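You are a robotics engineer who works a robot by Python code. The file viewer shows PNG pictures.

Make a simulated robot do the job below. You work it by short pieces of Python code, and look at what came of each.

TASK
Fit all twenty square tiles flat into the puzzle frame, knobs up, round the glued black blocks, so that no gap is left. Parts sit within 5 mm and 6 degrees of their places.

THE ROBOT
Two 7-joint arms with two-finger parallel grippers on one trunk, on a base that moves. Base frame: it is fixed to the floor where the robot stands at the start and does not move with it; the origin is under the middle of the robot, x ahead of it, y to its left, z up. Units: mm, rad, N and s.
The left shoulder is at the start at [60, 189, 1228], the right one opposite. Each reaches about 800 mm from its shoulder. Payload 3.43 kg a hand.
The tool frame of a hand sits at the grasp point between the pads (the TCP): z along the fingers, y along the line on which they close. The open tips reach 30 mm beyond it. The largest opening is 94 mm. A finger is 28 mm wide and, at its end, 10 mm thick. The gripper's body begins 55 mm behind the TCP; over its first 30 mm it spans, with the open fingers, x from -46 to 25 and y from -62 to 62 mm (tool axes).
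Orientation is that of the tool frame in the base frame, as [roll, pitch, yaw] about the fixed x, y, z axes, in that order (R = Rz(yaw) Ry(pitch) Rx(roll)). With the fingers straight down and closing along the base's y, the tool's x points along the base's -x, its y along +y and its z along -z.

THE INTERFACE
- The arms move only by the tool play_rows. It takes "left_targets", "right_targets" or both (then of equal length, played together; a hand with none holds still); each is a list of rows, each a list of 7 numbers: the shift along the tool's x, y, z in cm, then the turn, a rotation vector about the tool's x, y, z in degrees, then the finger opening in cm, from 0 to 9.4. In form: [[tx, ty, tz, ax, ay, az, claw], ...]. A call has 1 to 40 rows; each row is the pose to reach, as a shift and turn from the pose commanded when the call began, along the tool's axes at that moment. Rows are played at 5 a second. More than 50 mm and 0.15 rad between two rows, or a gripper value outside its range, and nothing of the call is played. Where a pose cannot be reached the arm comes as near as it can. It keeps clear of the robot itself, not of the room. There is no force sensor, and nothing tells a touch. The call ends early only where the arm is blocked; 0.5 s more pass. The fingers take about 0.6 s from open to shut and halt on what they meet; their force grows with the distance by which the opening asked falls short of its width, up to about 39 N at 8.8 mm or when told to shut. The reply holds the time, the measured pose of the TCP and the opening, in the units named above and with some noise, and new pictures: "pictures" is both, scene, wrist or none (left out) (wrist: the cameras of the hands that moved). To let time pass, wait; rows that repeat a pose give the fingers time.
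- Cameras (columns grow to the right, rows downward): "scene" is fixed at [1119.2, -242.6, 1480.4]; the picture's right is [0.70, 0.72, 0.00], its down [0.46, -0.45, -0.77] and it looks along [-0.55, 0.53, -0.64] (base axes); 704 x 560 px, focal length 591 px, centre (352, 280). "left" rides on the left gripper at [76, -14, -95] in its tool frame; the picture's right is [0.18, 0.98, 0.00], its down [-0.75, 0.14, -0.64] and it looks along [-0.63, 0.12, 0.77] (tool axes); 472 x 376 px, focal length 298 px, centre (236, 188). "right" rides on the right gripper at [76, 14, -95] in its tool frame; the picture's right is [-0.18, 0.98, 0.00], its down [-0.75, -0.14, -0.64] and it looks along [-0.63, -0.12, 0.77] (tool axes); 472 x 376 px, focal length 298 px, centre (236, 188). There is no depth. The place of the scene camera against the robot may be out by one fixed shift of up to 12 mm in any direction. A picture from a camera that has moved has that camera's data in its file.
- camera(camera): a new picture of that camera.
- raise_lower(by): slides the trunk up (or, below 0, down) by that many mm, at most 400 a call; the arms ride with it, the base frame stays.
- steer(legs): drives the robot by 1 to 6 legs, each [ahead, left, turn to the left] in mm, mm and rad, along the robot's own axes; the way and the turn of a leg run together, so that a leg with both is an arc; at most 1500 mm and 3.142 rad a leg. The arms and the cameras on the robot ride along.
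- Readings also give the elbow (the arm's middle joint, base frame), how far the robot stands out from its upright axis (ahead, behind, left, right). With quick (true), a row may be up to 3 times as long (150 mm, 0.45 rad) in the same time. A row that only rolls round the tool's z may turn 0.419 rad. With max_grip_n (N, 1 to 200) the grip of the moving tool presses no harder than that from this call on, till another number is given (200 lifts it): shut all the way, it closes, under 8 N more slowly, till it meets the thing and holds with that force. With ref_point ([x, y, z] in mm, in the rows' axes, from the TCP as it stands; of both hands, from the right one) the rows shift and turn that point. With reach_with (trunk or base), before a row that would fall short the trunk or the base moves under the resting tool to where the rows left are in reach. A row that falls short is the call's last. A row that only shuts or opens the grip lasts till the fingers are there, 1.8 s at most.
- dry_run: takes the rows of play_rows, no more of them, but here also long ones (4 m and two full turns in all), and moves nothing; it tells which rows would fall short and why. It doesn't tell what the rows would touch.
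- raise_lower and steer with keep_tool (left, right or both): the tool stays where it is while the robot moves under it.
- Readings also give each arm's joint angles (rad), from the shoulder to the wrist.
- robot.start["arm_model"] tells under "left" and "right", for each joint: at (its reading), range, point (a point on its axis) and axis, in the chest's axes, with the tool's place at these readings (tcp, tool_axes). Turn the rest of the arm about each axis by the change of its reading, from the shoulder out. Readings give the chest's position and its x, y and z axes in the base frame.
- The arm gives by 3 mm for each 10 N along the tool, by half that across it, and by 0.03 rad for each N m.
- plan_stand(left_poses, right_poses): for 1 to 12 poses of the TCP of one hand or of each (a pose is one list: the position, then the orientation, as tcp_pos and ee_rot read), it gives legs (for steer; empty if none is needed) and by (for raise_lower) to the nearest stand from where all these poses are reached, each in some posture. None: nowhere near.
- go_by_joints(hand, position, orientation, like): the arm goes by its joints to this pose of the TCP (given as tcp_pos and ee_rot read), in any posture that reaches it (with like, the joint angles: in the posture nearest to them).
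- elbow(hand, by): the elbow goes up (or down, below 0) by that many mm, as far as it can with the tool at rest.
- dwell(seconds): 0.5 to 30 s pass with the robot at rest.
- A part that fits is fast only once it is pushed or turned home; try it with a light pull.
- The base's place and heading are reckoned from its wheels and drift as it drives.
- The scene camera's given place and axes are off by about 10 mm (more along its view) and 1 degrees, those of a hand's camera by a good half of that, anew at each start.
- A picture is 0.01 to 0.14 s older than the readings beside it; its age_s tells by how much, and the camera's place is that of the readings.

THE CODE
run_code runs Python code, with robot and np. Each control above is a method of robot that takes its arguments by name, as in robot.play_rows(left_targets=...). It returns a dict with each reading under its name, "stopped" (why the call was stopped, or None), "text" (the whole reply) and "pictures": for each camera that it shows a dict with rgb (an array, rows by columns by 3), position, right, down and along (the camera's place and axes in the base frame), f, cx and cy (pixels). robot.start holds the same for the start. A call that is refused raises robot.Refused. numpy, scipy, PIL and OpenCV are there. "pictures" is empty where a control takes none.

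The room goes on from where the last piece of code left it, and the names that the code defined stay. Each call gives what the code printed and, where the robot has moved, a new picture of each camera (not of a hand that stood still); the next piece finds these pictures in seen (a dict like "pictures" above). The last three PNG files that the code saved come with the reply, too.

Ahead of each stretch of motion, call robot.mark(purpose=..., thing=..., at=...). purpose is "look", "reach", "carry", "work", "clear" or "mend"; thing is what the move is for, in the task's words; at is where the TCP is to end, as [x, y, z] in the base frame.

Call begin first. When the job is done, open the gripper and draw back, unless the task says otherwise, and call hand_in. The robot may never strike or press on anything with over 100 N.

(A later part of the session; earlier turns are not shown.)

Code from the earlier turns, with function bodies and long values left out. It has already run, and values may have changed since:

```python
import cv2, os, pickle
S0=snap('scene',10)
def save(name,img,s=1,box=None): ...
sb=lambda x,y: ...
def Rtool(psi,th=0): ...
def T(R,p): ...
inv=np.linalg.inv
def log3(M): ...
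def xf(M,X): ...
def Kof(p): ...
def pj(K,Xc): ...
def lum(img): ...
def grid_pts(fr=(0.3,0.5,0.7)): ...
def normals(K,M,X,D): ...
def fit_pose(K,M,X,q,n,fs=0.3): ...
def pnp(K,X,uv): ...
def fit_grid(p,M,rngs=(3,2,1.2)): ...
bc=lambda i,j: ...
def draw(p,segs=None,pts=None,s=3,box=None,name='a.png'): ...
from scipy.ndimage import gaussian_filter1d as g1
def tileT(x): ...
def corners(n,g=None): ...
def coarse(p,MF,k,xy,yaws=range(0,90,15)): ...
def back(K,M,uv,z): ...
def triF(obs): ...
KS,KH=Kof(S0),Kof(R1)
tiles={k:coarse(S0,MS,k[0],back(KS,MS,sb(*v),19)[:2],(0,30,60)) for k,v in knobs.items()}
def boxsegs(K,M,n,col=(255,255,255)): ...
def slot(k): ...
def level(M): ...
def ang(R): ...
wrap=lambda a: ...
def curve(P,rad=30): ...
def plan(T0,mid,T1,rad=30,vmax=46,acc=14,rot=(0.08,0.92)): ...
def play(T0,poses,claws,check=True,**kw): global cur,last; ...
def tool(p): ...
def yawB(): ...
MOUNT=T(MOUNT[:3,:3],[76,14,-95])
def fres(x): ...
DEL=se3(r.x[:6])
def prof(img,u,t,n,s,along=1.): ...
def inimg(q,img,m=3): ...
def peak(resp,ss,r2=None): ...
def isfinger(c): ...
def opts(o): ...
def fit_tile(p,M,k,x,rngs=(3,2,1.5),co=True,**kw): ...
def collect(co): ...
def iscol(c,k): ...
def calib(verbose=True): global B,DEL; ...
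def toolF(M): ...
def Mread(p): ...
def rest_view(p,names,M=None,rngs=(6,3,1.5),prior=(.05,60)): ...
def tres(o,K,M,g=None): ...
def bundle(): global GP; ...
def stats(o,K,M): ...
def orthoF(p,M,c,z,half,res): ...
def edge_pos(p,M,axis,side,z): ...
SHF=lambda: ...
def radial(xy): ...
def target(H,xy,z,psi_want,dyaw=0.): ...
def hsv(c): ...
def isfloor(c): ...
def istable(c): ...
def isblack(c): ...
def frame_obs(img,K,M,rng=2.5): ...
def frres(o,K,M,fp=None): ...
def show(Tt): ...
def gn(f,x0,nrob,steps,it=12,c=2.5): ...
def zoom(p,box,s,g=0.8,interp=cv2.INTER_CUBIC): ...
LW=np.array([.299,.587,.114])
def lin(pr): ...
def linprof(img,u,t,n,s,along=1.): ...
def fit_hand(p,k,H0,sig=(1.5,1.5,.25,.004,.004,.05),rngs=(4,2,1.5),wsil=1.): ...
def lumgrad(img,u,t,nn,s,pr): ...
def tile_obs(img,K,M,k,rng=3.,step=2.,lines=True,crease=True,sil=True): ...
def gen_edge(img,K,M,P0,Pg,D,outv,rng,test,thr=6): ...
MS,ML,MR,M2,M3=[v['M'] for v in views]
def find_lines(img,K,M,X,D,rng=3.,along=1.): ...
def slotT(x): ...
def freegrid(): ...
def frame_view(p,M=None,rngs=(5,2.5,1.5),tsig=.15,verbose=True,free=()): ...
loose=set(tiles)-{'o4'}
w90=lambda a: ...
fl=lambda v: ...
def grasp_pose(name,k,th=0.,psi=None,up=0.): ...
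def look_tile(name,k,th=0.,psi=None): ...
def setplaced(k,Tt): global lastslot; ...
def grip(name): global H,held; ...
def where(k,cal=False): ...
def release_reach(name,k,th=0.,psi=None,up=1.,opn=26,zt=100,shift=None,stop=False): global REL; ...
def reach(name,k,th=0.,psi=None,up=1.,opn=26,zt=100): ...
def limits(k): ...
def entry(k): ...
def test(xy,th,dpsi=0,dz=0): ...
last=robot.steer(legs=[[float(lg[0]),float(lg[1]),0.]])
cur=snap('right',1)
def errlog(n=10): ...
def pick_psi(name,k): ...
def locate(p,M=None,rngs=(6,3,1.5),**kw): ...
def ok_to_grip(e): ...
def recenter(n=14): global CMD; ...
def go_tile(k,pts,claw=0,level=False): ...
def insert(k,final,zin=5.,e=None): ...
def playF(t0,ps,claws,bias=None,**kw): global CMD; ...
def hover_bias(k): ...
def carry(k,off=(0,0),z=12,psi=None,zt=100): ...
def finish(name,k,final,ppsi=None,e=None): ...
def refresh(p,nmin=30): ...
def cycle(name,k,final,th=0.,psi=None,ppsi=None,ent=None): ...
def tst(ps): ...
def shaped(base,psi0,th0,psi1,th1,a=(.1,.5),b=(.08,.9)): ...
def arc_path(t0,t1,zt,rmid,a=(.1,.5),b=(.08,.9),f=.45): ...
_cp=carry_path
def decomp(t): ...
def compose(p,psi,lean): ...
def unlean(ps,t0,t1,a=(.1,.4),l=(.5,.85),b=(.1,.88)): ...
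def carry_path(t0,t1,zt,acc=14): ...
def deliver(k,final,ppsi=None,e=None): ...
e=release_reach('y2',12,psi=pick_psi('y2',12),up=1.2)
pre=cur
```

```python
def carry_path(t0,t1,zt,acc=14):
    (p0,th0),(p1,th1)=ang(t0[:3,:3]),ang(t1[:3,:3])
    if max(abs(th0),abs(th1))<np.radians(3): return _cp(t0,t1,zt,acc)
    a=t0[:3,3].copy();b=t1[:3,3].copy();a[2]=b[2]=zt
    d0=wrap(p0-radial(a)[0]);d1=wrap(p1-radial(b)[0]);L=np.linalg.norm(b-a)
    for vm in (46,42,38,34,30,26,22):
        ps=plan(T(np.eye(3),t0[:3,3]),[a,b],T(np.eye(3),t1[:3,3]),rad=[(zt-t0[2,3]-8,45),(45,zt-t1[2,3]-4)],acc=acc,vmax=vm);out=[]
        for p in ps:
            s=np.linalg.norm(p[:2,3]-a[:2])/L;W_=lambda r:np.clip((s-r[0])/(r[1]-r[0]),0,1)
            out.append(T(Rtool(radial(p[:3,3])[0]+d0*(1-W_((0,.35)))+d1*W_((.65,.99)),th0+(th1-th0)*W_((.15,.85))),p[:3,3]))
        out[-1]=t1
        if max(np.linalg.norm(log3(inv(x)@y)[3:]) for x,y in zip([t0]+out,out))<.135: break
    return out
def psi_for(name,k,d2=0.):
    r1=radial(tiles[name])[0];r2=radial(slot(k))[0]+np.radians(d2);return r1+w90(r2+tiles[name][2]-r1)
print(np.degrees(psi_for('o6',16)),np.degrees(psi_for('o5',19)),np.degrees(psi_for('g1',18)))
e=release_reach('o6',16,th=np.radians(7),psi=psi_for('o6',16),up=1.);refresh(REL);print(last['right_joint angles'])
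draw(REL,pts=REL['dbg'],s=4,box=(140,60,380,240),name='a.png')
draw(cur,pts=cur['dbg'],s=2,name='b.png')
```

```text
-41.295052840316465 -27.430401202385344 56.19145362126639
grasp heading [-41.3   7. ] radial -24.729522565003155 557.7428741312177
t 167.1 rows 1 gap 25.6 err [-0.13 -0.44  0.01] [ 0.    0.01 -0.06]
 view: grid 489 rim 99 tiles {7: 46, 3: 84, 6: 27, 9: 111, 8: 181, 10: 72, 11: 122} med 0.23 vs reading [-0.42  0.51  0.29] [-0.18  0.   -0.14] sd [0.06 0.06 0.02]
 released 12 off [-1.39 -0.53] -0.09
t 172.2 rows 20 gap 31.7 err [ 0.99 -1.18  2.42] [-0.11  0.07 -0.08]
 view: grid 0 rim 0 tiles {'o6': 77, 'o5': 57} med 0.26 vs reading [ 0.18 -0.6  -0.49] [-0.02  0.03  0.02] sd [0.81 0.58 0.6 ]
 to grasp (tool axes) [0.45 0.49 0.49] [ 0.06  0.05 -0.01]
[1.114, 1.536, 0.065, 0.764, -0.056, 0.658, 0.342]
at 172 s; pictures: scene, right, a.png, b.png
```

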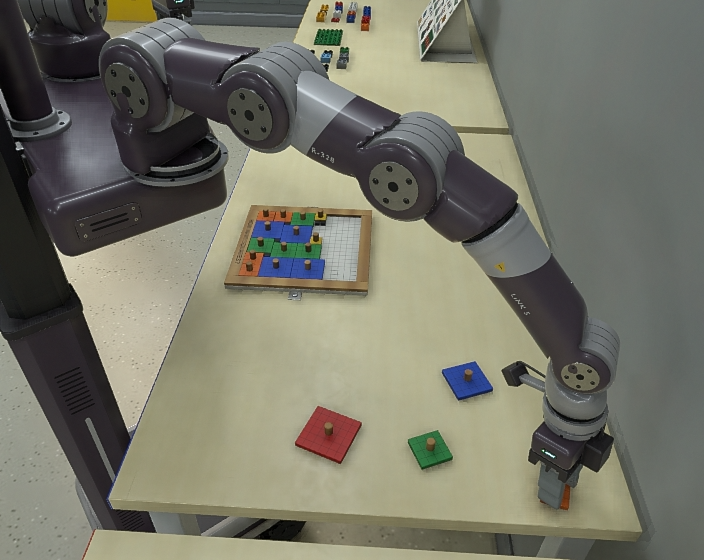

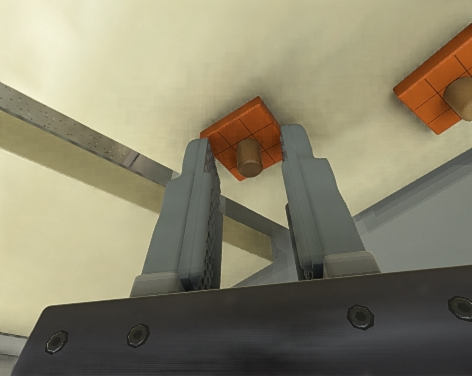

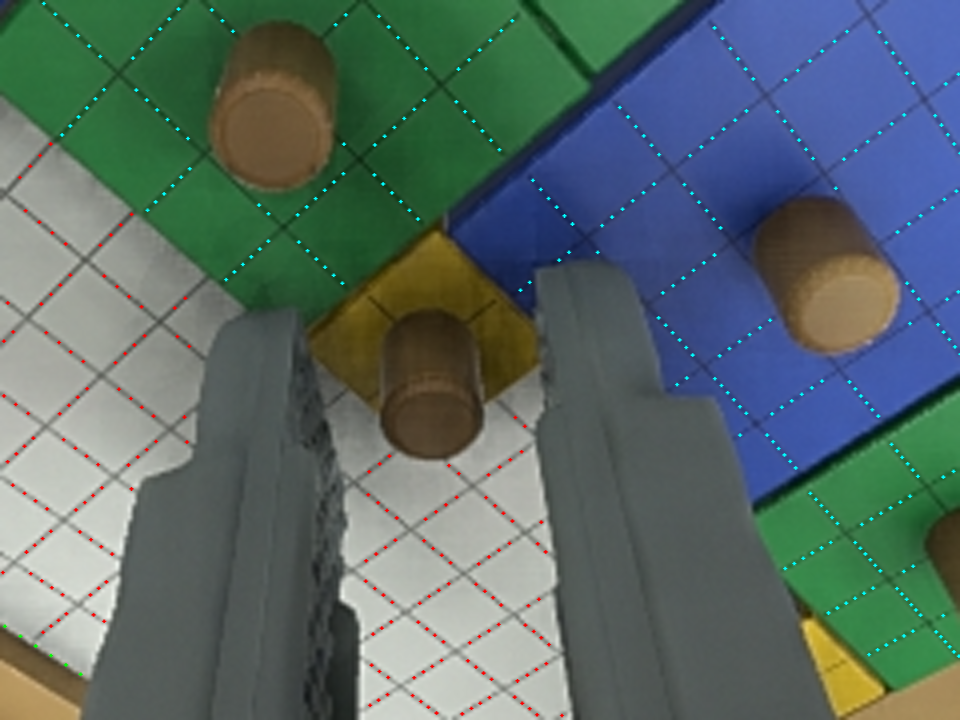

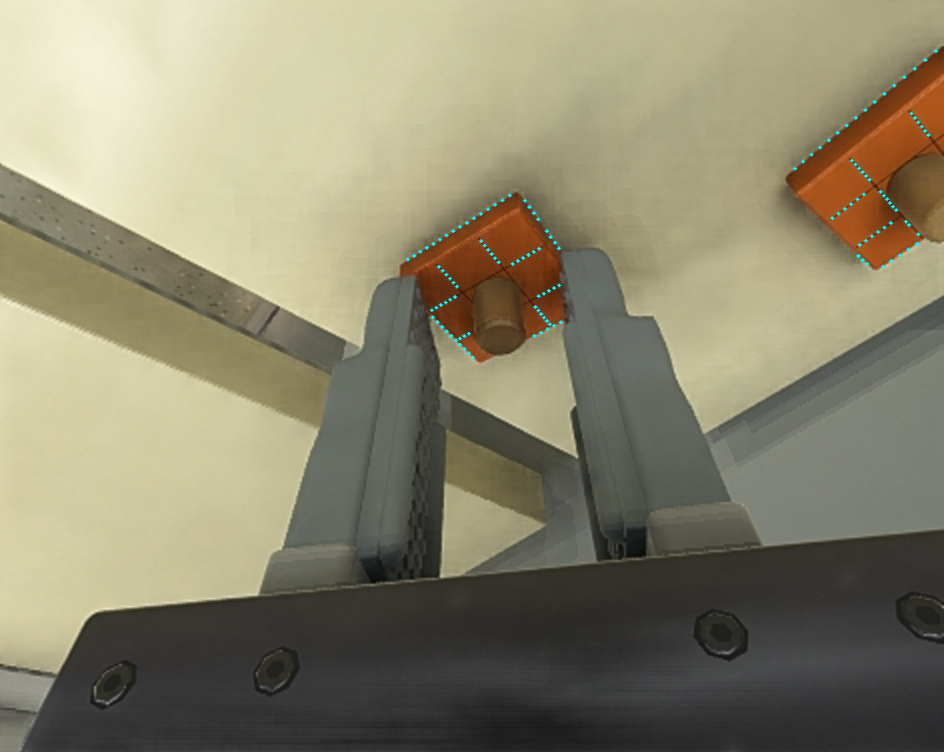

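```python
PO6=cur
grip('o6')
Tt=deliver(16,(-.7,.6))
for v in [(1410,912),(1110,0),(1260,450)]: print('table far edge',back(KS,MS,sb(*v),-8))
save('b.png',255*(S0['rgb']/255)**0.7,5,(480,400,704,560))
```

```text
t 173.5 rows 1 gap 10.9 err [ 0.61 -0.66 -1.47] [0.21 0.31 0.09]
 in hand [ 2.43 -0.11 43.2 ] moved [ 0.22 -0.08  0.03] [ 0.03 -0.06  0.43] [(0, 49, -0.0, 0.07), (2, 5, -0.01, 0.07), (3, 10, 0.0, 0.12)]
slot 16 lo [-0.8 -9. ] hi [9.  0.8] entry [ 1.2 -1.2]
place heading [64.23  7.02] radial 65.054881025375 403.6914107392078
t 179.1 rows 22 gap 10.9 err [-0.39 -0.94  2.57] [0.09 0.04 0.22]
 view: grid 316 rim 109 tiles {6: 9, 9: 103} med 0.31 vs reading [0.73 0.82 0.53] [-0.02 -0.03 -0.16] sd [0.07 0.08 0.04]
 TILE off [ 0.86 -1.95] z 11.35 yaw -0.29 tilt [ 0.33 -0.06] | refit off [ 0.85 -2.14] z 11.31 yaw -0.08 tilt [ 0.34 -0.08] lines 10
slot 16 lo [-0.8 -9. ] hi [9.  0.8] entry [ 1.2 -1.2]
t 180.0 rows 3 gap 10.9 err [ 0.87 -0.46 -1.39] [-0.05  0.15 -0.02]
 aim [ 1.2 -1.2  5. ]
 view: grid 303 rim 94 tiles {6: 9, 9: 106} med 0.28 vs reading [ 0.59  2.04 -0.56] [ 0.06 -0.   -0.16] sd [0.07 0.08 0.04]
 TILE off [ 1.06 -2.06] z 4.81 yaw -0.28 tilt [ 0.38 -0.  ] | refit off [ 1.07 -2.24] z 4.79 yaw -0.15 tilt [ 0.37 -0.01] lines 10
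t 180.7 rows 2 gap 10.9 err [ 0.41 -1.08  0.78] [0.11 0.03 0.15]
 aim [-0.7  0.6 -0.2]
 view: grid 318 rim 103 tiles {6: 8, 9: 104} med 0.31 vs reading [-0.01  0.06  0.45] [ 0.08 -0.15 -0.12] sd [0.06 0.07 0.03]
 TILE off [-0.2   1.05] z 1.18 yaw -0.31 tilt [0.36 0.  ] | refit off [-0.21  0.87] z 1.15 yaw -0.08 tilt [ 0.34 -0.01] lines 10
179.1 r=397 step(r,t,z) [389.2 556.2  19. ] err [-2.42 -0.11 -1.73] rot [ 0.33  0.09 -0.29]
180.0 r=397 step(r,t,z) [ 1.   0.1 -6.3] err [-3.43 -0.44 -1.96] rot [ 0.34  0.16 -0.28]
180.7 r=400 step(r,t,z) [ 1.8  2.8 -5. ] err [-2.98 -0.76 -0.6 ] rot [ 0.32  0.15 -0.31]
[-0.433, 0.808, 0.84, 1.23, 0.01, 0.143, 0.002]
table far edge [ 597.5 -441.2   -8. ]
table far edge [599.47 419.58  -8.  ]
table far edge [ 599.45 -138.83   -8.  ]
at 181 s; pictures: scene, right, a.png, b.png
```

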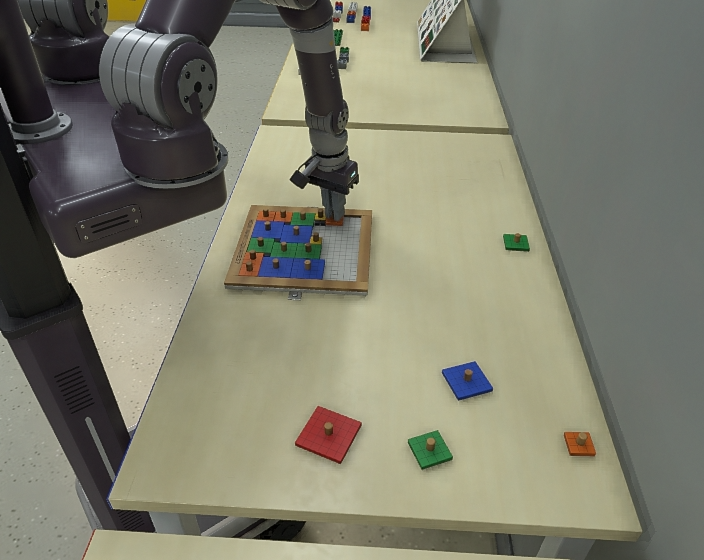

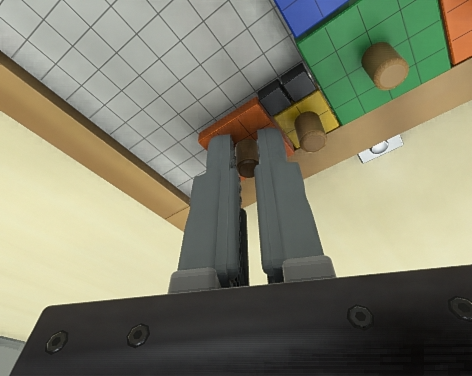

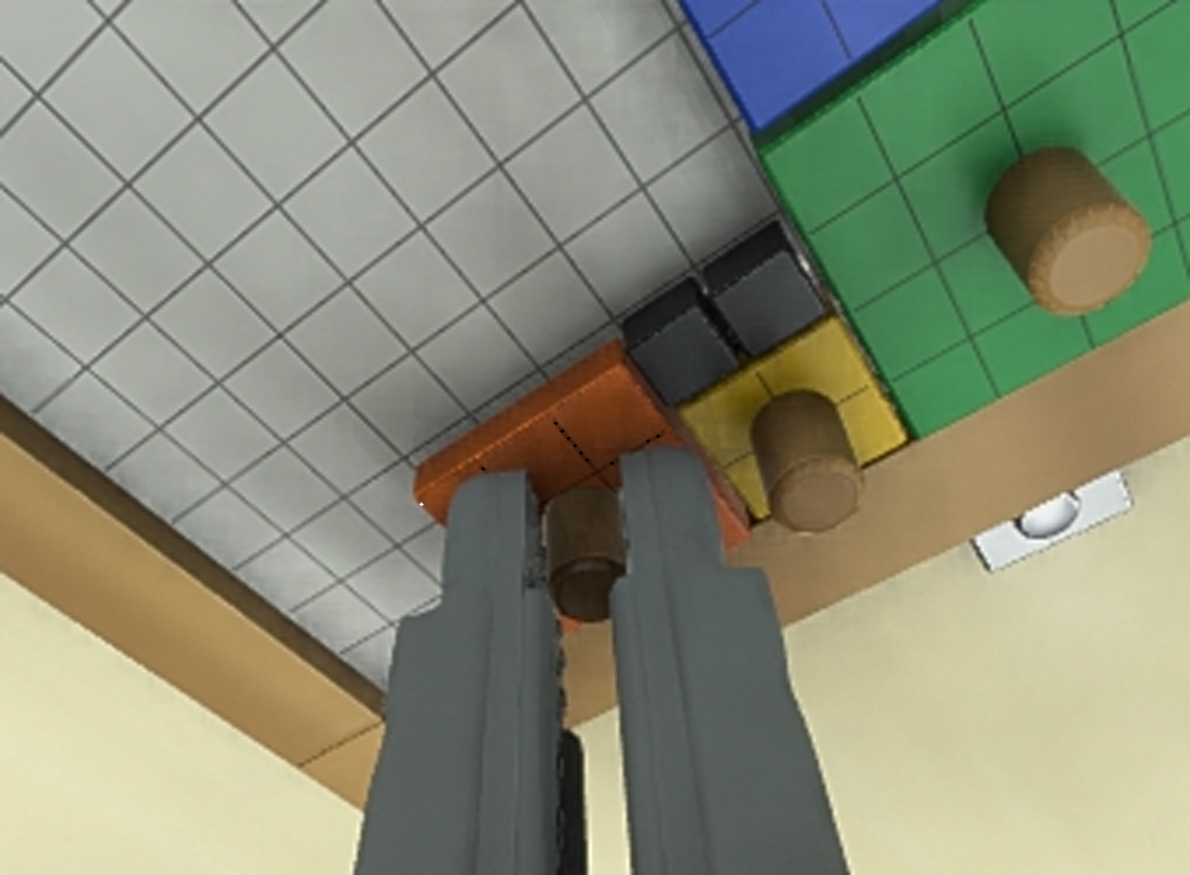

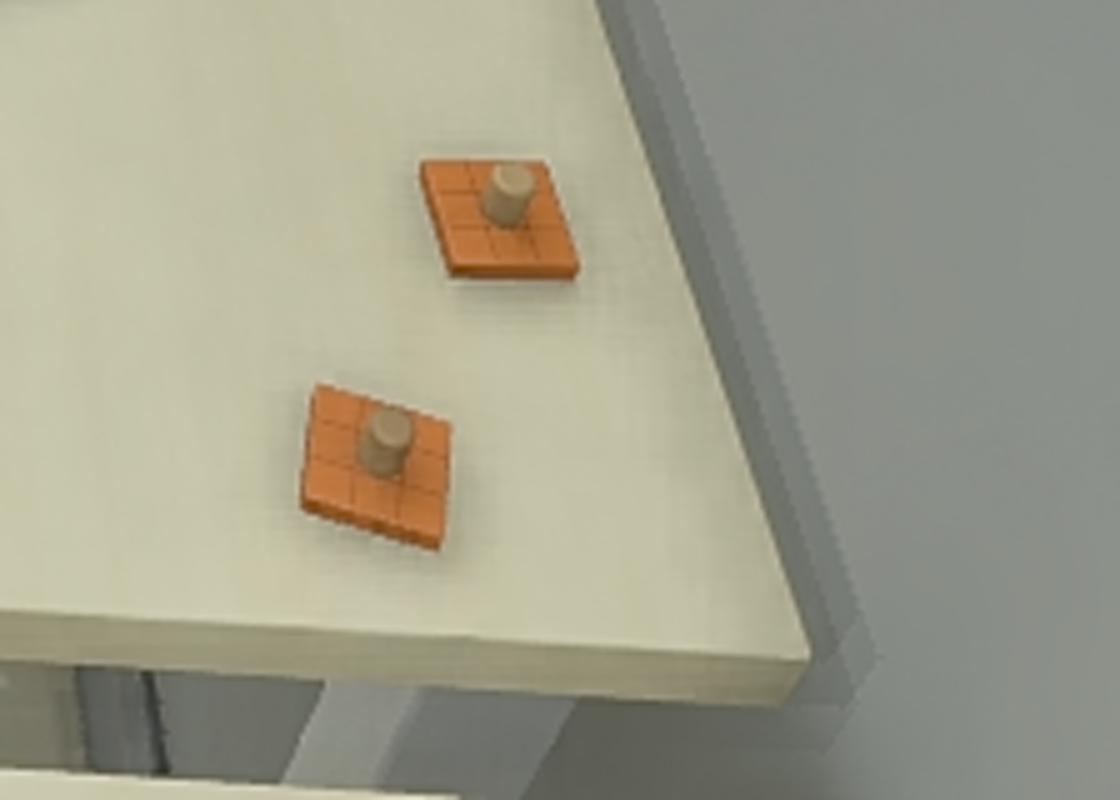

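```python
Tt=go_tile(16,[[-.6,.6,.3],[-.6,.6,-.1]]);setplaced(16,Tt)
print('skirting foot',back(KS,MS,(480+80/5,400+710/5),-787),[back(KS,MS,(480+152/5,400+710/5),-787+h)[0].round() for h in (60,80,100)])
# gripper body corners for the grasp of o5
for th in (10,12,15):
  t1=grasp_pose('o5',19,np.radians(th),psi_for('o5',19))
  body=np.array([[x,y,z] for x in(-46,25) for y in(-62,62) for z in(-55,-85)]+[[x,y,z] for x in(-60,25) for y in(-62,62) for z in(-85,-130)])
  print(th,xf(t1,body[:8])[:,0].max(),xf(t1,body[8:])[:,0].max())
```

```text
t 181.1 rows 2 gap 10.9 err [-0.41  0.02 -0.74] [ 0.08 -0.01 -0.04]
 aim [-0.6  0.6 -0.1]
 view: grid 320 rim 103 tiles {6: 8, 9: 105} med 0.31 vs reading [-0.31  0.18  0.25] [ 0.04 -0.13 -0.13] sd [0.06 0.07 0.03]
 TILE off [-0.64  1.19] z 0.43 yaw -0.30 tilt [0.29 0.07] | refit off [-0.61  0.98] z 0.40 yaw 0.06 tilt [0.33 0.06] lines 10
skirting foot [ 595.09  -70.15 -787.  ] [np.float64(617.0), np.float64(612.0), np.float64(606.0)]
10 604.5231694839302 612.122365041009
12 601.8321203852895 608.4380826521078
15 597.745991707931 602.8473942664945
at 181 s; pictures: scene
```

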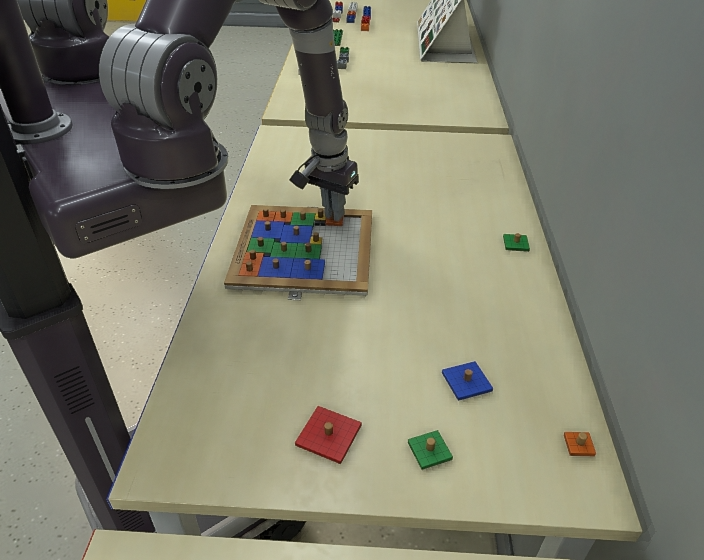

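```python
t0=toolF(cur['M']);p5=psi_for('o5',19,2.)
ps=carry_path(t0,grasp_pose('o5',19,np.radians(20),p5,.3),100)
print(len(ps),max(xf(p,body)[:,0].max() for p in ps),min(xf(p@MOUNT@DEL,[0,0,0.])[2] for p in ps))
e=release_reach('o5',19,th=np.radians(20),psi=p5,up=.3,opn=19);refresh(REL);print(last['right_joint angles'])
draw(REL,pts=REL['dbg'],s=4,box=(140,60,380,240),name='a.png')
draw(cur,pts=cur['dbg'],s=4,box=(140,60,380,240),name='b.png')
```

```text
19 591.7626946416872 93.77336368129946
grasp heading [-25.64  20.  ] radial -15.453910321755101 578.6434034928128
t 181.9 rows 1 gap 18.9 err [-1.23  0.23 -1.53] [-0.15 -0.39 -0.38]
 view: grid 308 rim 101 tiles {6: 8, 9: 105, 16: 14} med 0.29 vs reading [-0.74  2.31 -0.75] [ 0.01 -0.1  -0.15] sd [0.06 0.07 0.03]
 released 16 off [-0.56  0.64] -0.18
t 186.6 rows 19 gap 31.8 err [ 1.12 -1.2   0.56] [ 0.01 -0.21 -0.23]
 view: grid 0 rim 0 tiles {'o5': 66} med 0.1 vs reading [-0.1   0.68 -0.22] [-0.01 -0.   -0.  ] sd [1.09 0.59 0.95]
 to grasp (tool axes) [-0.21 -1.09 -1.4 ] [ 0.05  0.05 -0.02]
[0.937, 1.285, 0.545, 0.595, -0.182, 0.38, 0.358]
at 187 s; pictures: scene, right, a.png, b.png
```

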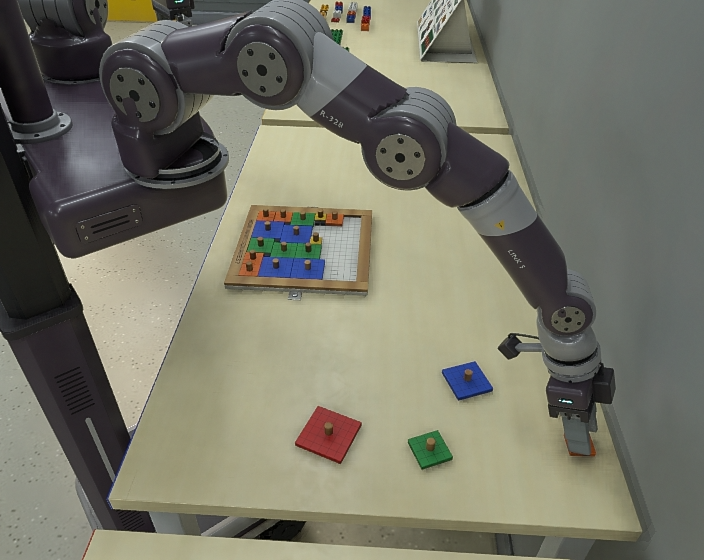

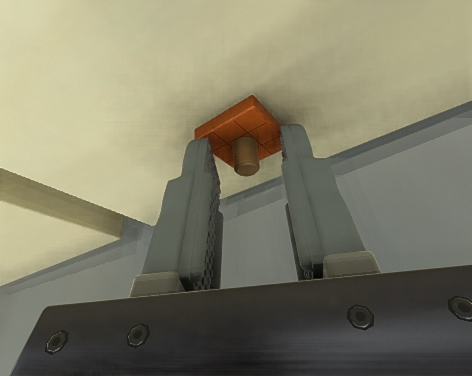

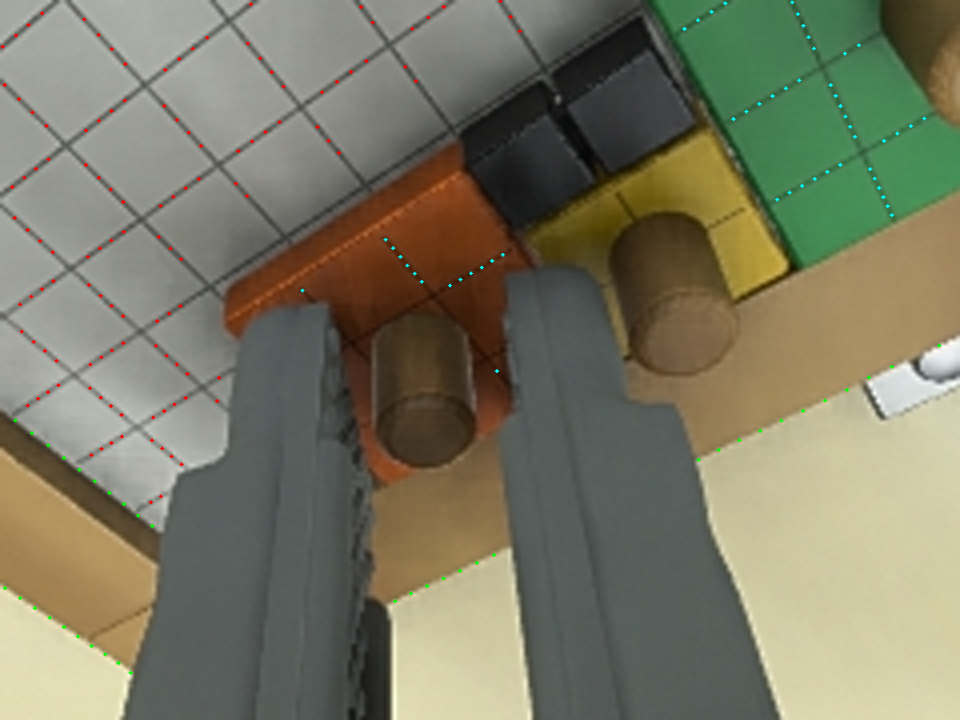

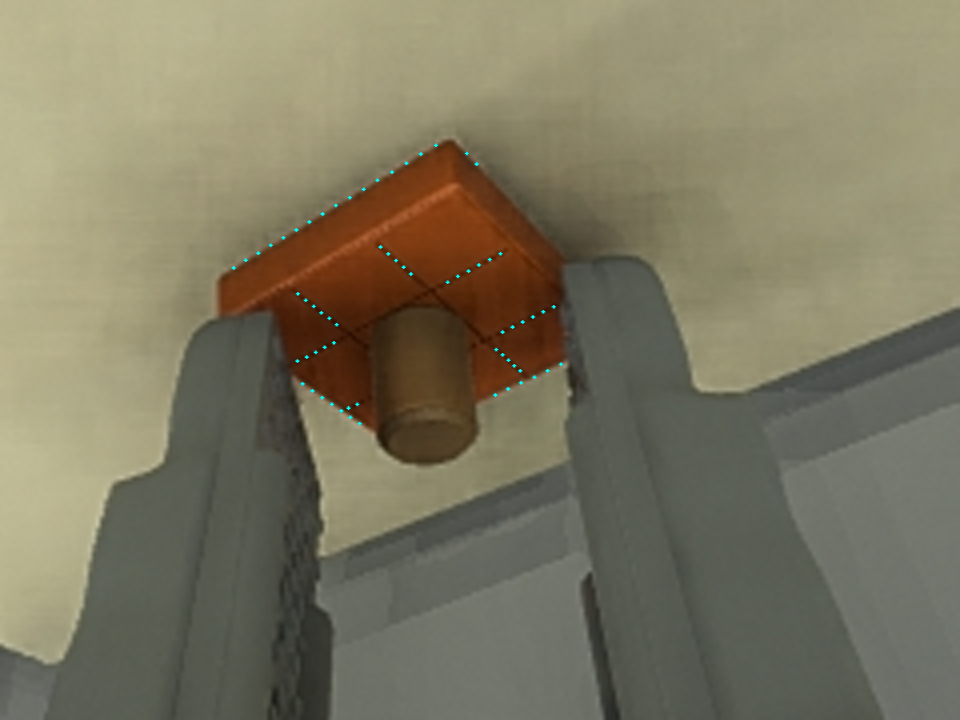

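```python
def insert(k,final,zin=5.,e=None):
    e=entry(k) if e is None else np.array(e,float);z=cur['Tt'][2,3]
    Tt=go_tile(k,[[*e,max(z-1,9.5)],[*e,8.5],[*e,zin]])
    if Tt[2,3]<zin+1.1 and abs(Tt[2,2])>np.cos(np.radians(1.5)):
        f=np.array(final,float);Tt=go_tile(k,[[*((Tt[:2,3]-slot(k)+f)/2),2.],[*f,-.5]])
        if Tt[2,3]<1.2: setplaced(k,Tt);print('SEATED')
    else: print('NOT IN')
    return Tt
grip('o5')
en=entry(19)+[0,-.4]
Tt=deliver(19,(0.,.5),e=en)
```

```text
t 188.0 rows 1 gap 10.7 err [-0.44 -0.25 -0.05] [0.16 0.13 0.17]
 in hand [ 6.33 -0.17 42.98] moved [ 0.55 -0.33  0.22] [-0.03 -0.18  1.24] [(0, 50, 0.0, 0.06), (2, 7, -0.04, 0.11), (3, 12, 0.01, 0.17)]
slot 19 lo [-1.29 -9.  ] hi [0.8 0.8] entry [-0.25 -1.2 ]
place heading [61.24 19.88] radial 60.41338554147727 418.8353955753643
t 193.0 rows 20 gap 10.6 err [-0.47  0.51  0.96] [-0.    0.17  0.14]
 view: grid 139 rim 73 tiles {9: 28, 16: 41} med 0.2 vs reading [-0.72  0.82 -0.11] [ 0.07  0.03 -0.09] sd [0.09 0.1  0.04]
 TILE off [-0.9  -1.38] z 11.00 yaw -0.12 tilt [0.22 0.05] | refit off [-0.92 -1.47] z 10.96 yaw -0.19 tilt [0.25 0.05] lines 10
t 193.9 rows 3 gap 10.6 err [-0.55 -1.88 -1.6 ] [ 0.03 -0.   -0.02]
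 aim [-0.25 -1.6   5.  ]
 view: grid 128 rim 61 tiles {9: 27, 16: 41} med 0.21 vs reading [-1.3   1.46 -0.52] [ 0.12  0.04 -0.11] sd [0.09 0.09 0.04]
 TILE off [ 1.01 -1.99] z 6.08 yaw -0.14 tilt [0.16 0.01] | refit off [ 1.02 -2.14] z 6.02 yaw -0.44 tilt [ 0.34 -0.01] lines 11
t 194.8 rows 2 gap 10.6 err [0.45 0.6  1.37] [ 0.05 -0.06 -0.15]
 aim [ 0.   0.5 -0.5]
 view: grid 149 rim 59 tiles {9: 30, 16: 42} med 0.19 vs reading [-0.98 -0.15  0.31] [ 0.07  0.06 -0.19] sd [0.08 0.08 0.03]
 TILE off [-0.11  0.69] z -0.19 yaw 0.37 tilt [0.13 0.02] | refit off [-0.1   0.53] z -0.24 yaw 0.10 tilt [0.3 0. ] lines 11
SEATED
193.0 r=408 step(r,t,z) [265.7 551.8  19.1] err [-2.01  0.49 -2.41] rot [ 0.16  0.15 -0.12]
193.9 r=409 step(r,t,z) [ 0.2 -0.6 -6. ] err [-1.81 -0.84 -1.35] rot [ 0.13  0.09 -0.14]
194.8 r=410 step(r,t,z) [ 1.8  2.1 -6.5] err [-1.83 -0.71 -1.1 ] rot [ 0.1   0.08 -0.07]
[-0.349, 0.609, 1.288, 0.956, -0.22, -0.058, 0.188]
at 195 s; pictures: scene, right, a.png
```

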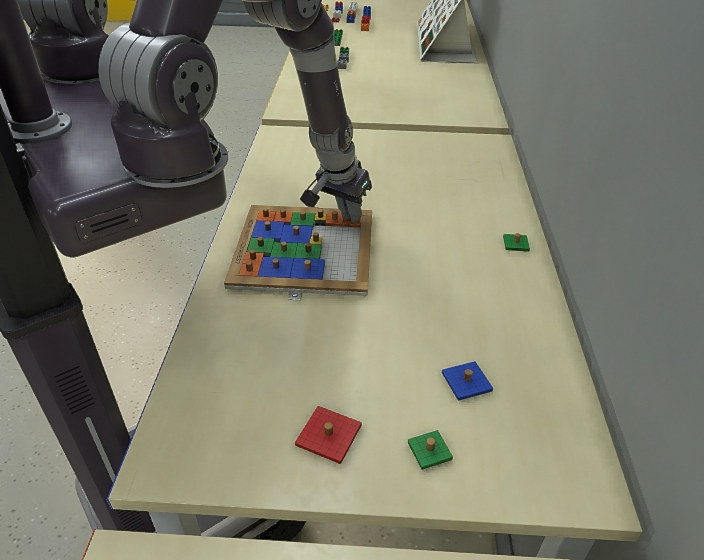

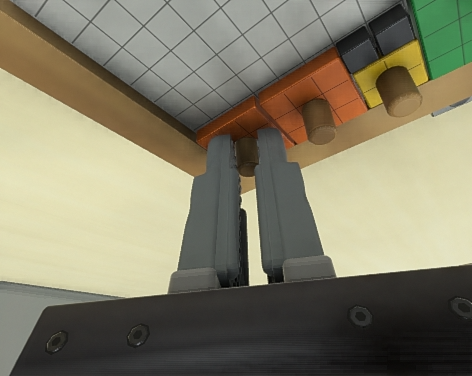

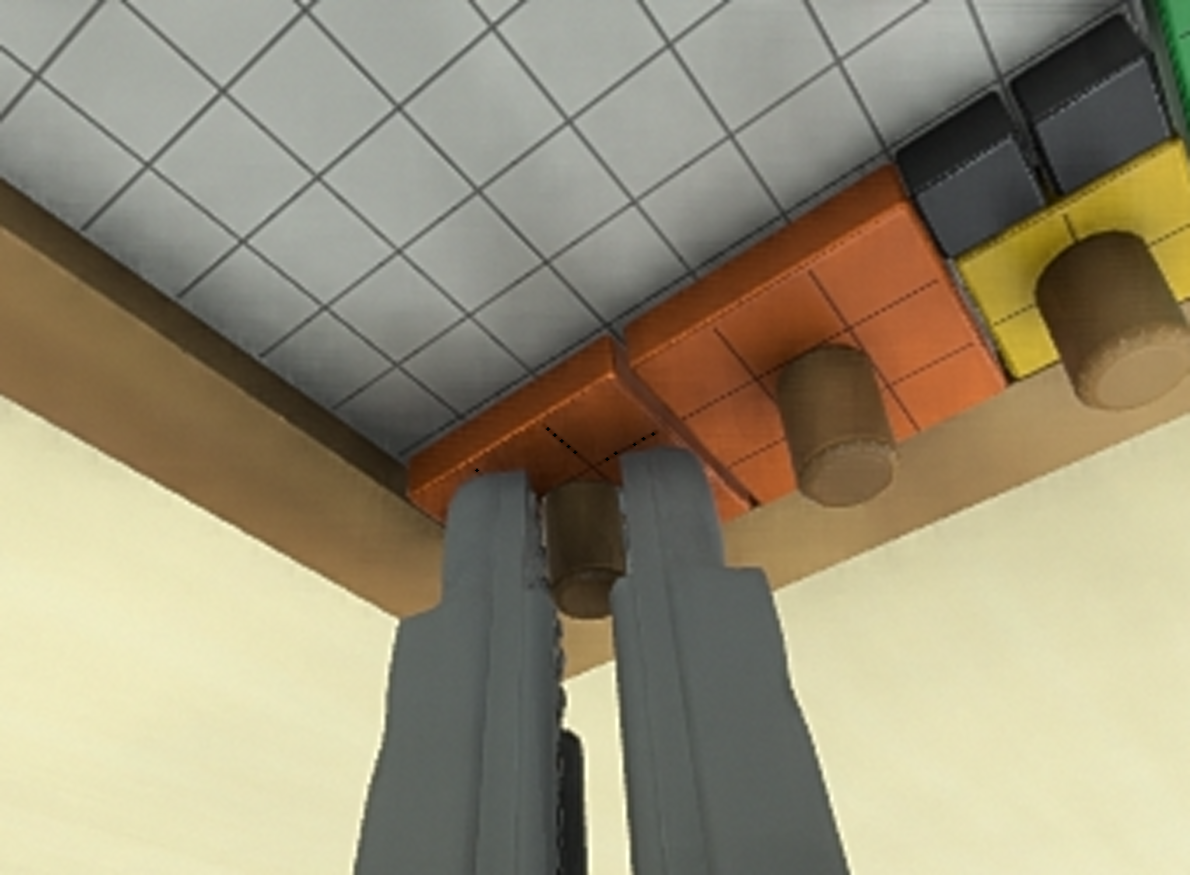

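```python
t0=toolF(cur['M'])
for th,d2 in ((20,0),(22,0),(24,0),(20,-6)):
    pg=psi_for('g1',18,d2);ps=carry_path(t0,grasp_pose('g1',18,np.radians(th),pg,.5),100)
    print(th,np.degrees(pg),len(ps),max(xf(p,body)[:,0].max() for p in ps),tst(ps))
```

```text
20 56.04288589482534 12 595.5363032439194 right hand would fall short: row 11, 12 (row 11: the arm is stretched; short by 6.0 mm and 0.0 rad; the last pose is in reach with the trunk moved by -50.0 mm; with reach_with the robot looks for a pl
22 56.04288589482534 12 593.1357342756902 every row is in reach
24 56.04288589482534 12 590.7298256624889 every row is in reach
20 50.04288589482533 12 593.2128551319734 right hand would fall short: row 12 (row 12: the arm is stretched; short by 7.0 mm and 0.0 rad; the last pose is in reach with the trunk moved by -50.0 mm; with reach_with the robot looks for a place
at 195 s; pictures: scene
```

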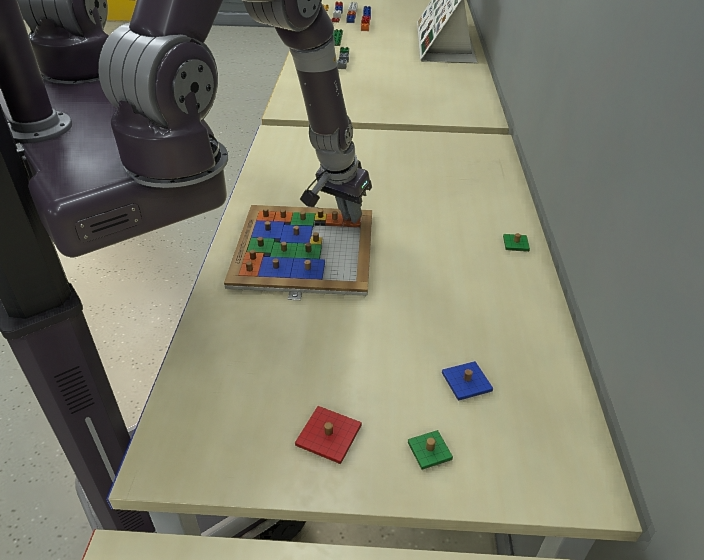

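```python
e=release_reach('g1',18,th=np.radians(24),psi=psi_for('g1',18,0),up=.3,opn=22);refresh(REL);print(last['right_joint angles'])
draw(REL,pts=REL['dbg'],s=4,box=(140,60,380,240),name='a.png')
draw(cur,pts=cur['dbg'],s=4,box=(140,60,380,240),name='b.png')
```

```text
grasp heading [56.04 24.  ] radial 30.751504087294677 632.2637541874859
t 195.1 rows 1 gap 21.6 err [-1.39  0.69  0.22] [-0.01  0.19 -0.09]
 view: grid 135 rim 57 tiles {9: 31, 16: 40, 19: 21} med 0.18 vs reading [-0.18  1.5   0.83] [ 0.17  0.09 -0.19] sd [0.08 0.08 0.03]
 released 19 off [-0.52  0.5 ] 0.54
t 199.7 rows 12 gap 31.9 err [ 0.95  0.03 -1.83] [-0.05 -0.49  0.05]
 view: grid 0 rim 0 tiles {'g1': 114} med 0.16 vs reading [-0.12  0.25 -0.01] [ 0.01 -0.01 -0.01] sd [1.09 0.52 0.98]
 to grasp (tool axes) [ 0.84 -0.92  1.15] [ 0.    0.16 -0.  ]
[0.23, 1.845, -0.241, 0.609, 0.375, 0.586, -0.794]
at 200 s; pictures: scene, right, a.png, b.png
```

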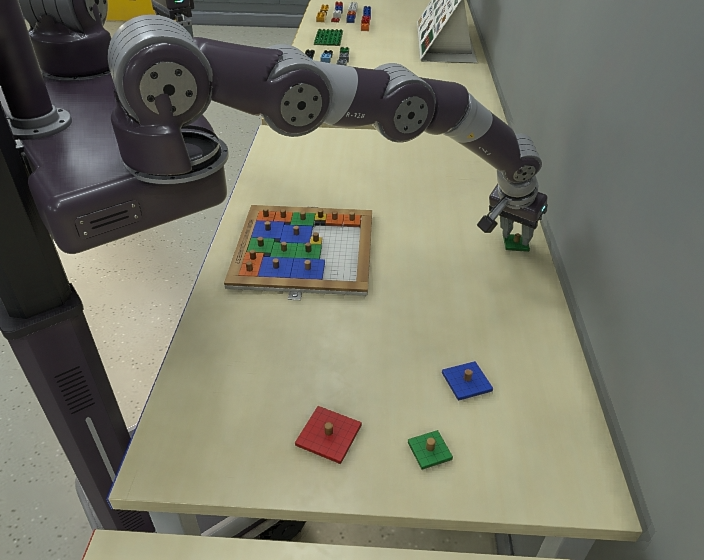

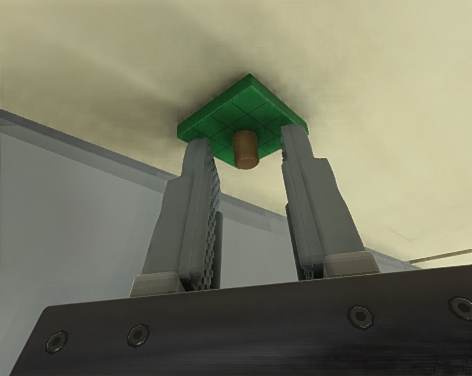

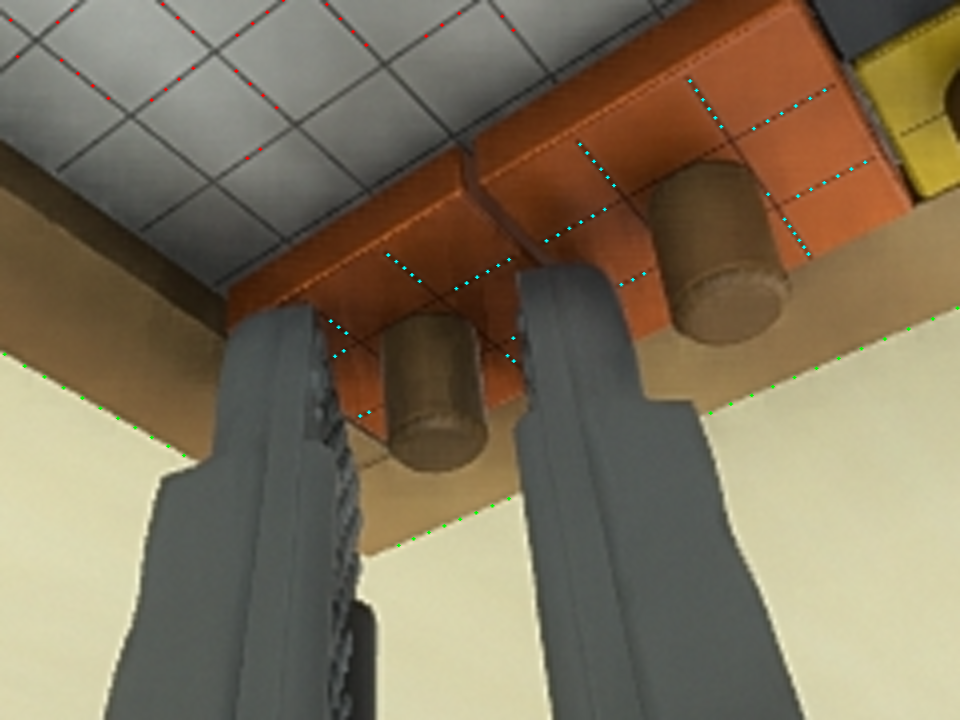

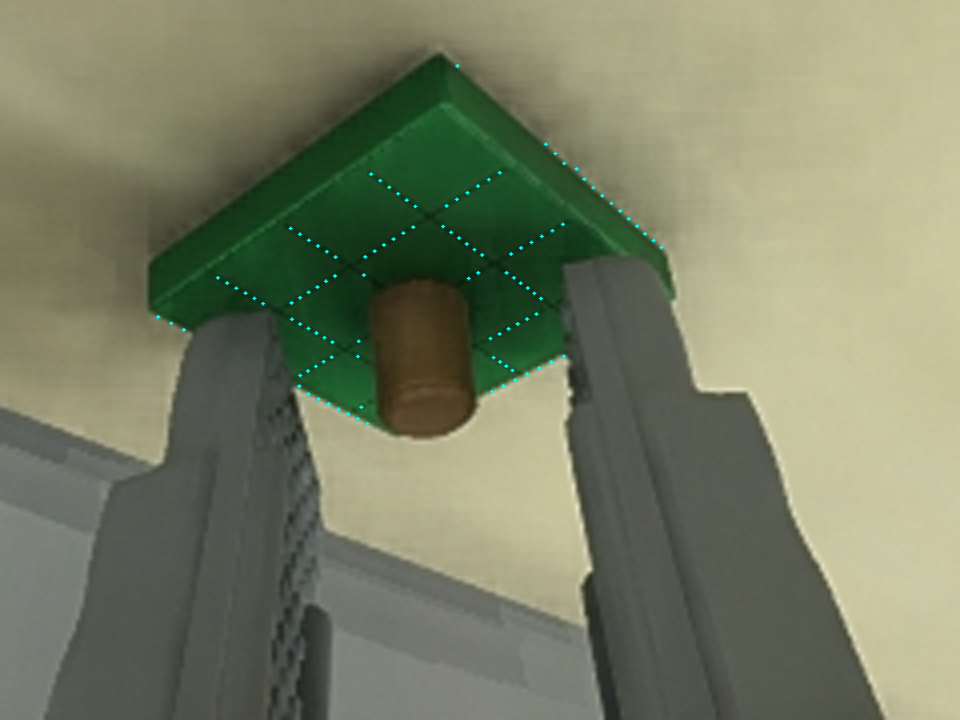

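```python
t0=toolF(cur['M']);ta=t0.copy();ta[2,3]-=2.5
playF(t0,[ta,ta],[32,0],max_grip_n=20)
Hp=inv(ta)@tileT(tiles['g1']);Hp[1,3]=-.13
loose.discard('g1');held='g1'
H,o,dx,sd_=fit_hand(cur,'g',Hp,sig=(1.2,1.2,1.2,.004,.004,.06),rngs=(5,3,2,1.5))
print(H[:3,3],dx[:3],np.degrees(dx[3:]),sd_[:3],stats(o,KH,inv(MOUNT@DEL)@H))
cur['M']=inv(ta@MOUNT@DEL)
draw(cur,pts=opts(o),s=5,box=(140,60,380,240),name='b.png')
```

```text
t 201.2 rows 2 gap 10.8 err [ 0.48 -0.41 -0.16] [0.   0.44 0.16]
[ 8.49 -0.24 42.42] [ 0.05 -0.12  1.  ] [ 0.11 -0.18  0.37] [0.08 0.14 0.1 ] [(0, 35, -0.01, 0.06), (2, 23, -0.03, 0.05), (3, 50, -0.01, 0.11)]
at 201 s; pictures: scene, right, b.png
```

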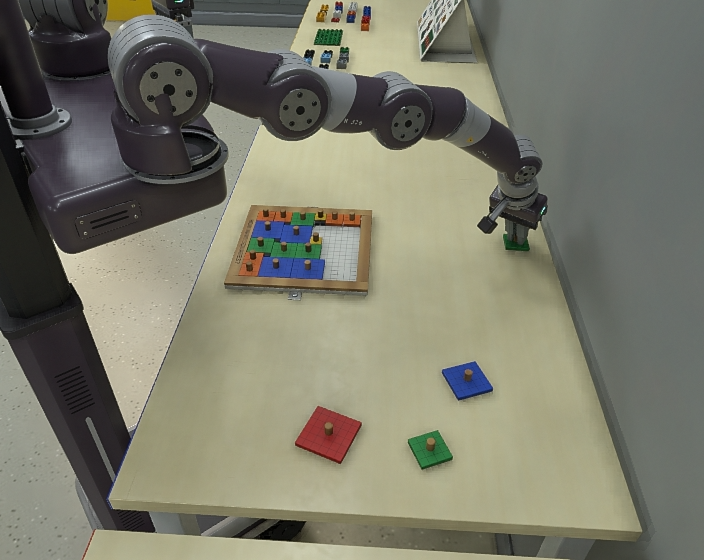

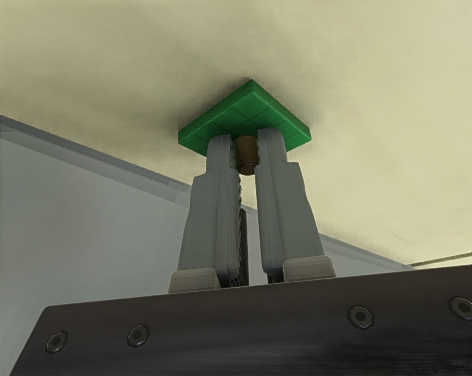

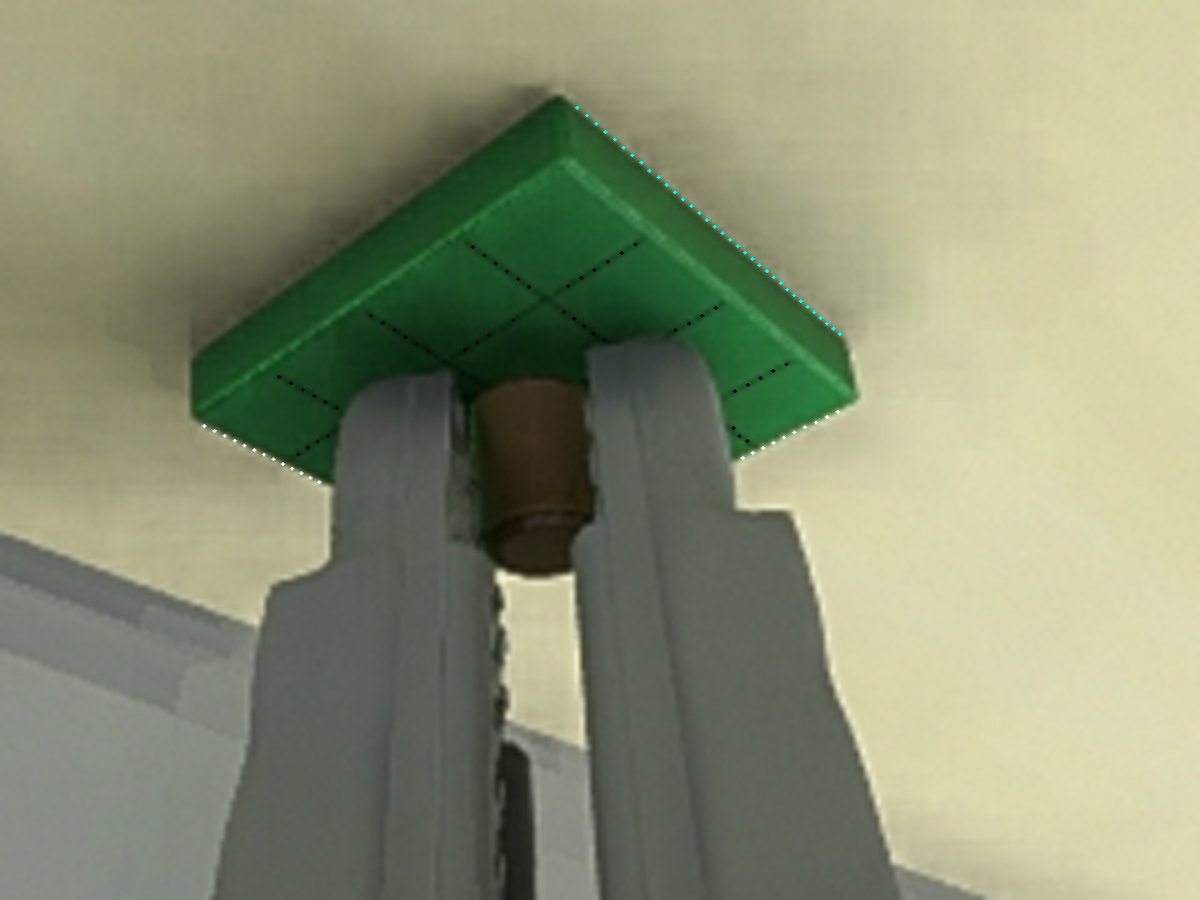

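```python
FMASK=np.zeros((376,472),np.uint8);cv2.fillPoly(FMASK,[np.array([(180,135),(305,116),(335,158),(388,268),(472,258),(472,376),(0,376),(0,305),(125,293),(160,178)],np.int32)],1)
def find_lines(img,K,M,X,D,rng=3.,along=1.):
    keep=xf(M,X)[:,2]>25;X=X[keep];D=D[keep]
    u,t,n=normals(K,M,X,D);keep=inimg(u,img);X,u,t,n=X[keep],u[keep],t[keep],n[keep]
    if not len(X): return X,u,n
    s=np.arange(-rng-1.5,rng+1.51,0.25);pr=prof(img,u,t,n,s,along);y=g1(100*np.log(pr@LW+15),1.6,axis=1)
    r2=0.5*(y[:,:-12]+y[:,12:])-y[:,6:-6];rm=np.minimum(y[:,:-12],y[:,12:])-y[:,6:-6]
    vth=np.where(FMASK[u[:,1].astype(int),u[:,0].astype(int)]>0,.55,.3)[:,None] if img.shape[0]==376 else .5
    h=hsv(pr);col=(h[...,1]<.17)&(h[...,2]>vth)
    off,v=peak(rm*(col[:,:-12]&col[:,12:]),s[6:-6],r2);q=u+off[:,None]*n
    ok=(v>3)&inimg(q,img)&(np.abs(off)<rng-.2)
    return X[ok],q[ok],n[ok]
Tt=deliver(18,(.7,.8),e=entry(18)+[-.4,-.4])
```

```text
slot 18 lo [-9. -9.] hi [0.8  1.13] entry [-1.2  -0.87]
place heading [57.22 23.97] radial 58.152644491516185 378.85104654010127
t 205.4 rows 14 gap 10.8 err [0.58 0.96 1.92] [ 0.18 -0.38  0.03]
 view: grid 295 rim 79 tiles {9: 54, 16: 36, 19: 10} med 0.16 vs reading [ 0.31  0.82 -0.17] [ 0.04 -0.05 -0.09] sd [0.07 0.06 0.03]
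 TILE off [-1.53 -0.78] z 11.70 yaw -0.10 tilt [-0.07 -0.12] | refit off [-1.46 -0.7 ] z 11.42 yaw -0.13 tilt [-0.09 -0.09] lines 53
t 206.4 rows 3 gap 10.8 err [-1.39 -1.49 -0.23] [-0.14  0.01 -0.07]
 aim [-1.6  -1.27  5.  ]
 view: grid 292 rim 77 tiles {9: 50, 8: 29, 16: 39, 19: 14} med 0.14 vs reading [-0.59  2.08  1.3 ] [ 0.08  0.06 -0.07] sd [0.06 0.06 0.03]
 TILE off [-1.53 -2.06] z 5.69 yaw -0.07 tilt [-0.06 -0.14] | refit off [-1.45 -1.96] z 5.42 yaw -0.06 tilt [-0.1  -0.12] lines 53
t 207.1 rows 2 gap 10.8 err [ 0.12 -0.21 -0.41] [ 0.25 -0.03  0.02]
 aim [ 0.7  0.8 -0.5]
 view: grid 279 rim 72 tiles {9: 44, 8: 27, 16: 37, 19: 10} med 0.16 vs reading [-0.37  2.26  1.88] [ 0.   -0.1  -0.19] sd [0.06 0.06 0.03]
 TILE off [ 0.14 -0.08] z 0.08 yaw -0.09 tilt [-0.08 -0.11] | refit off [ 0.18 -0.04] z -0.16 yaw -0.10 tilt [-0.04  0.  ] lines 53
SEATED
205.4 r=369 step(r,t,z) [-183.2  289.2   20.3] err [-1.4   0.03 -1.98] rot [ 0.   -0.14 -0.1 ]
206.4 r=368 step(r,t,z) [-0.6 -0.2 -6.4] err [-1.92 -0.47 -1.56] rot [ 0.02 -0.15 -0.07]
207.1 r=371 step(r,t,z) [ 3.5 -0.4 -5.9] err [-2.84 -0.47 -1.26] rot [-0.01 -0.14 -0.09]
[-0.314, 0.52, 1.454, 1.019, 0.01, -0.271, 0.0]
at 207 s; pictures: scene, right, a.png
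```

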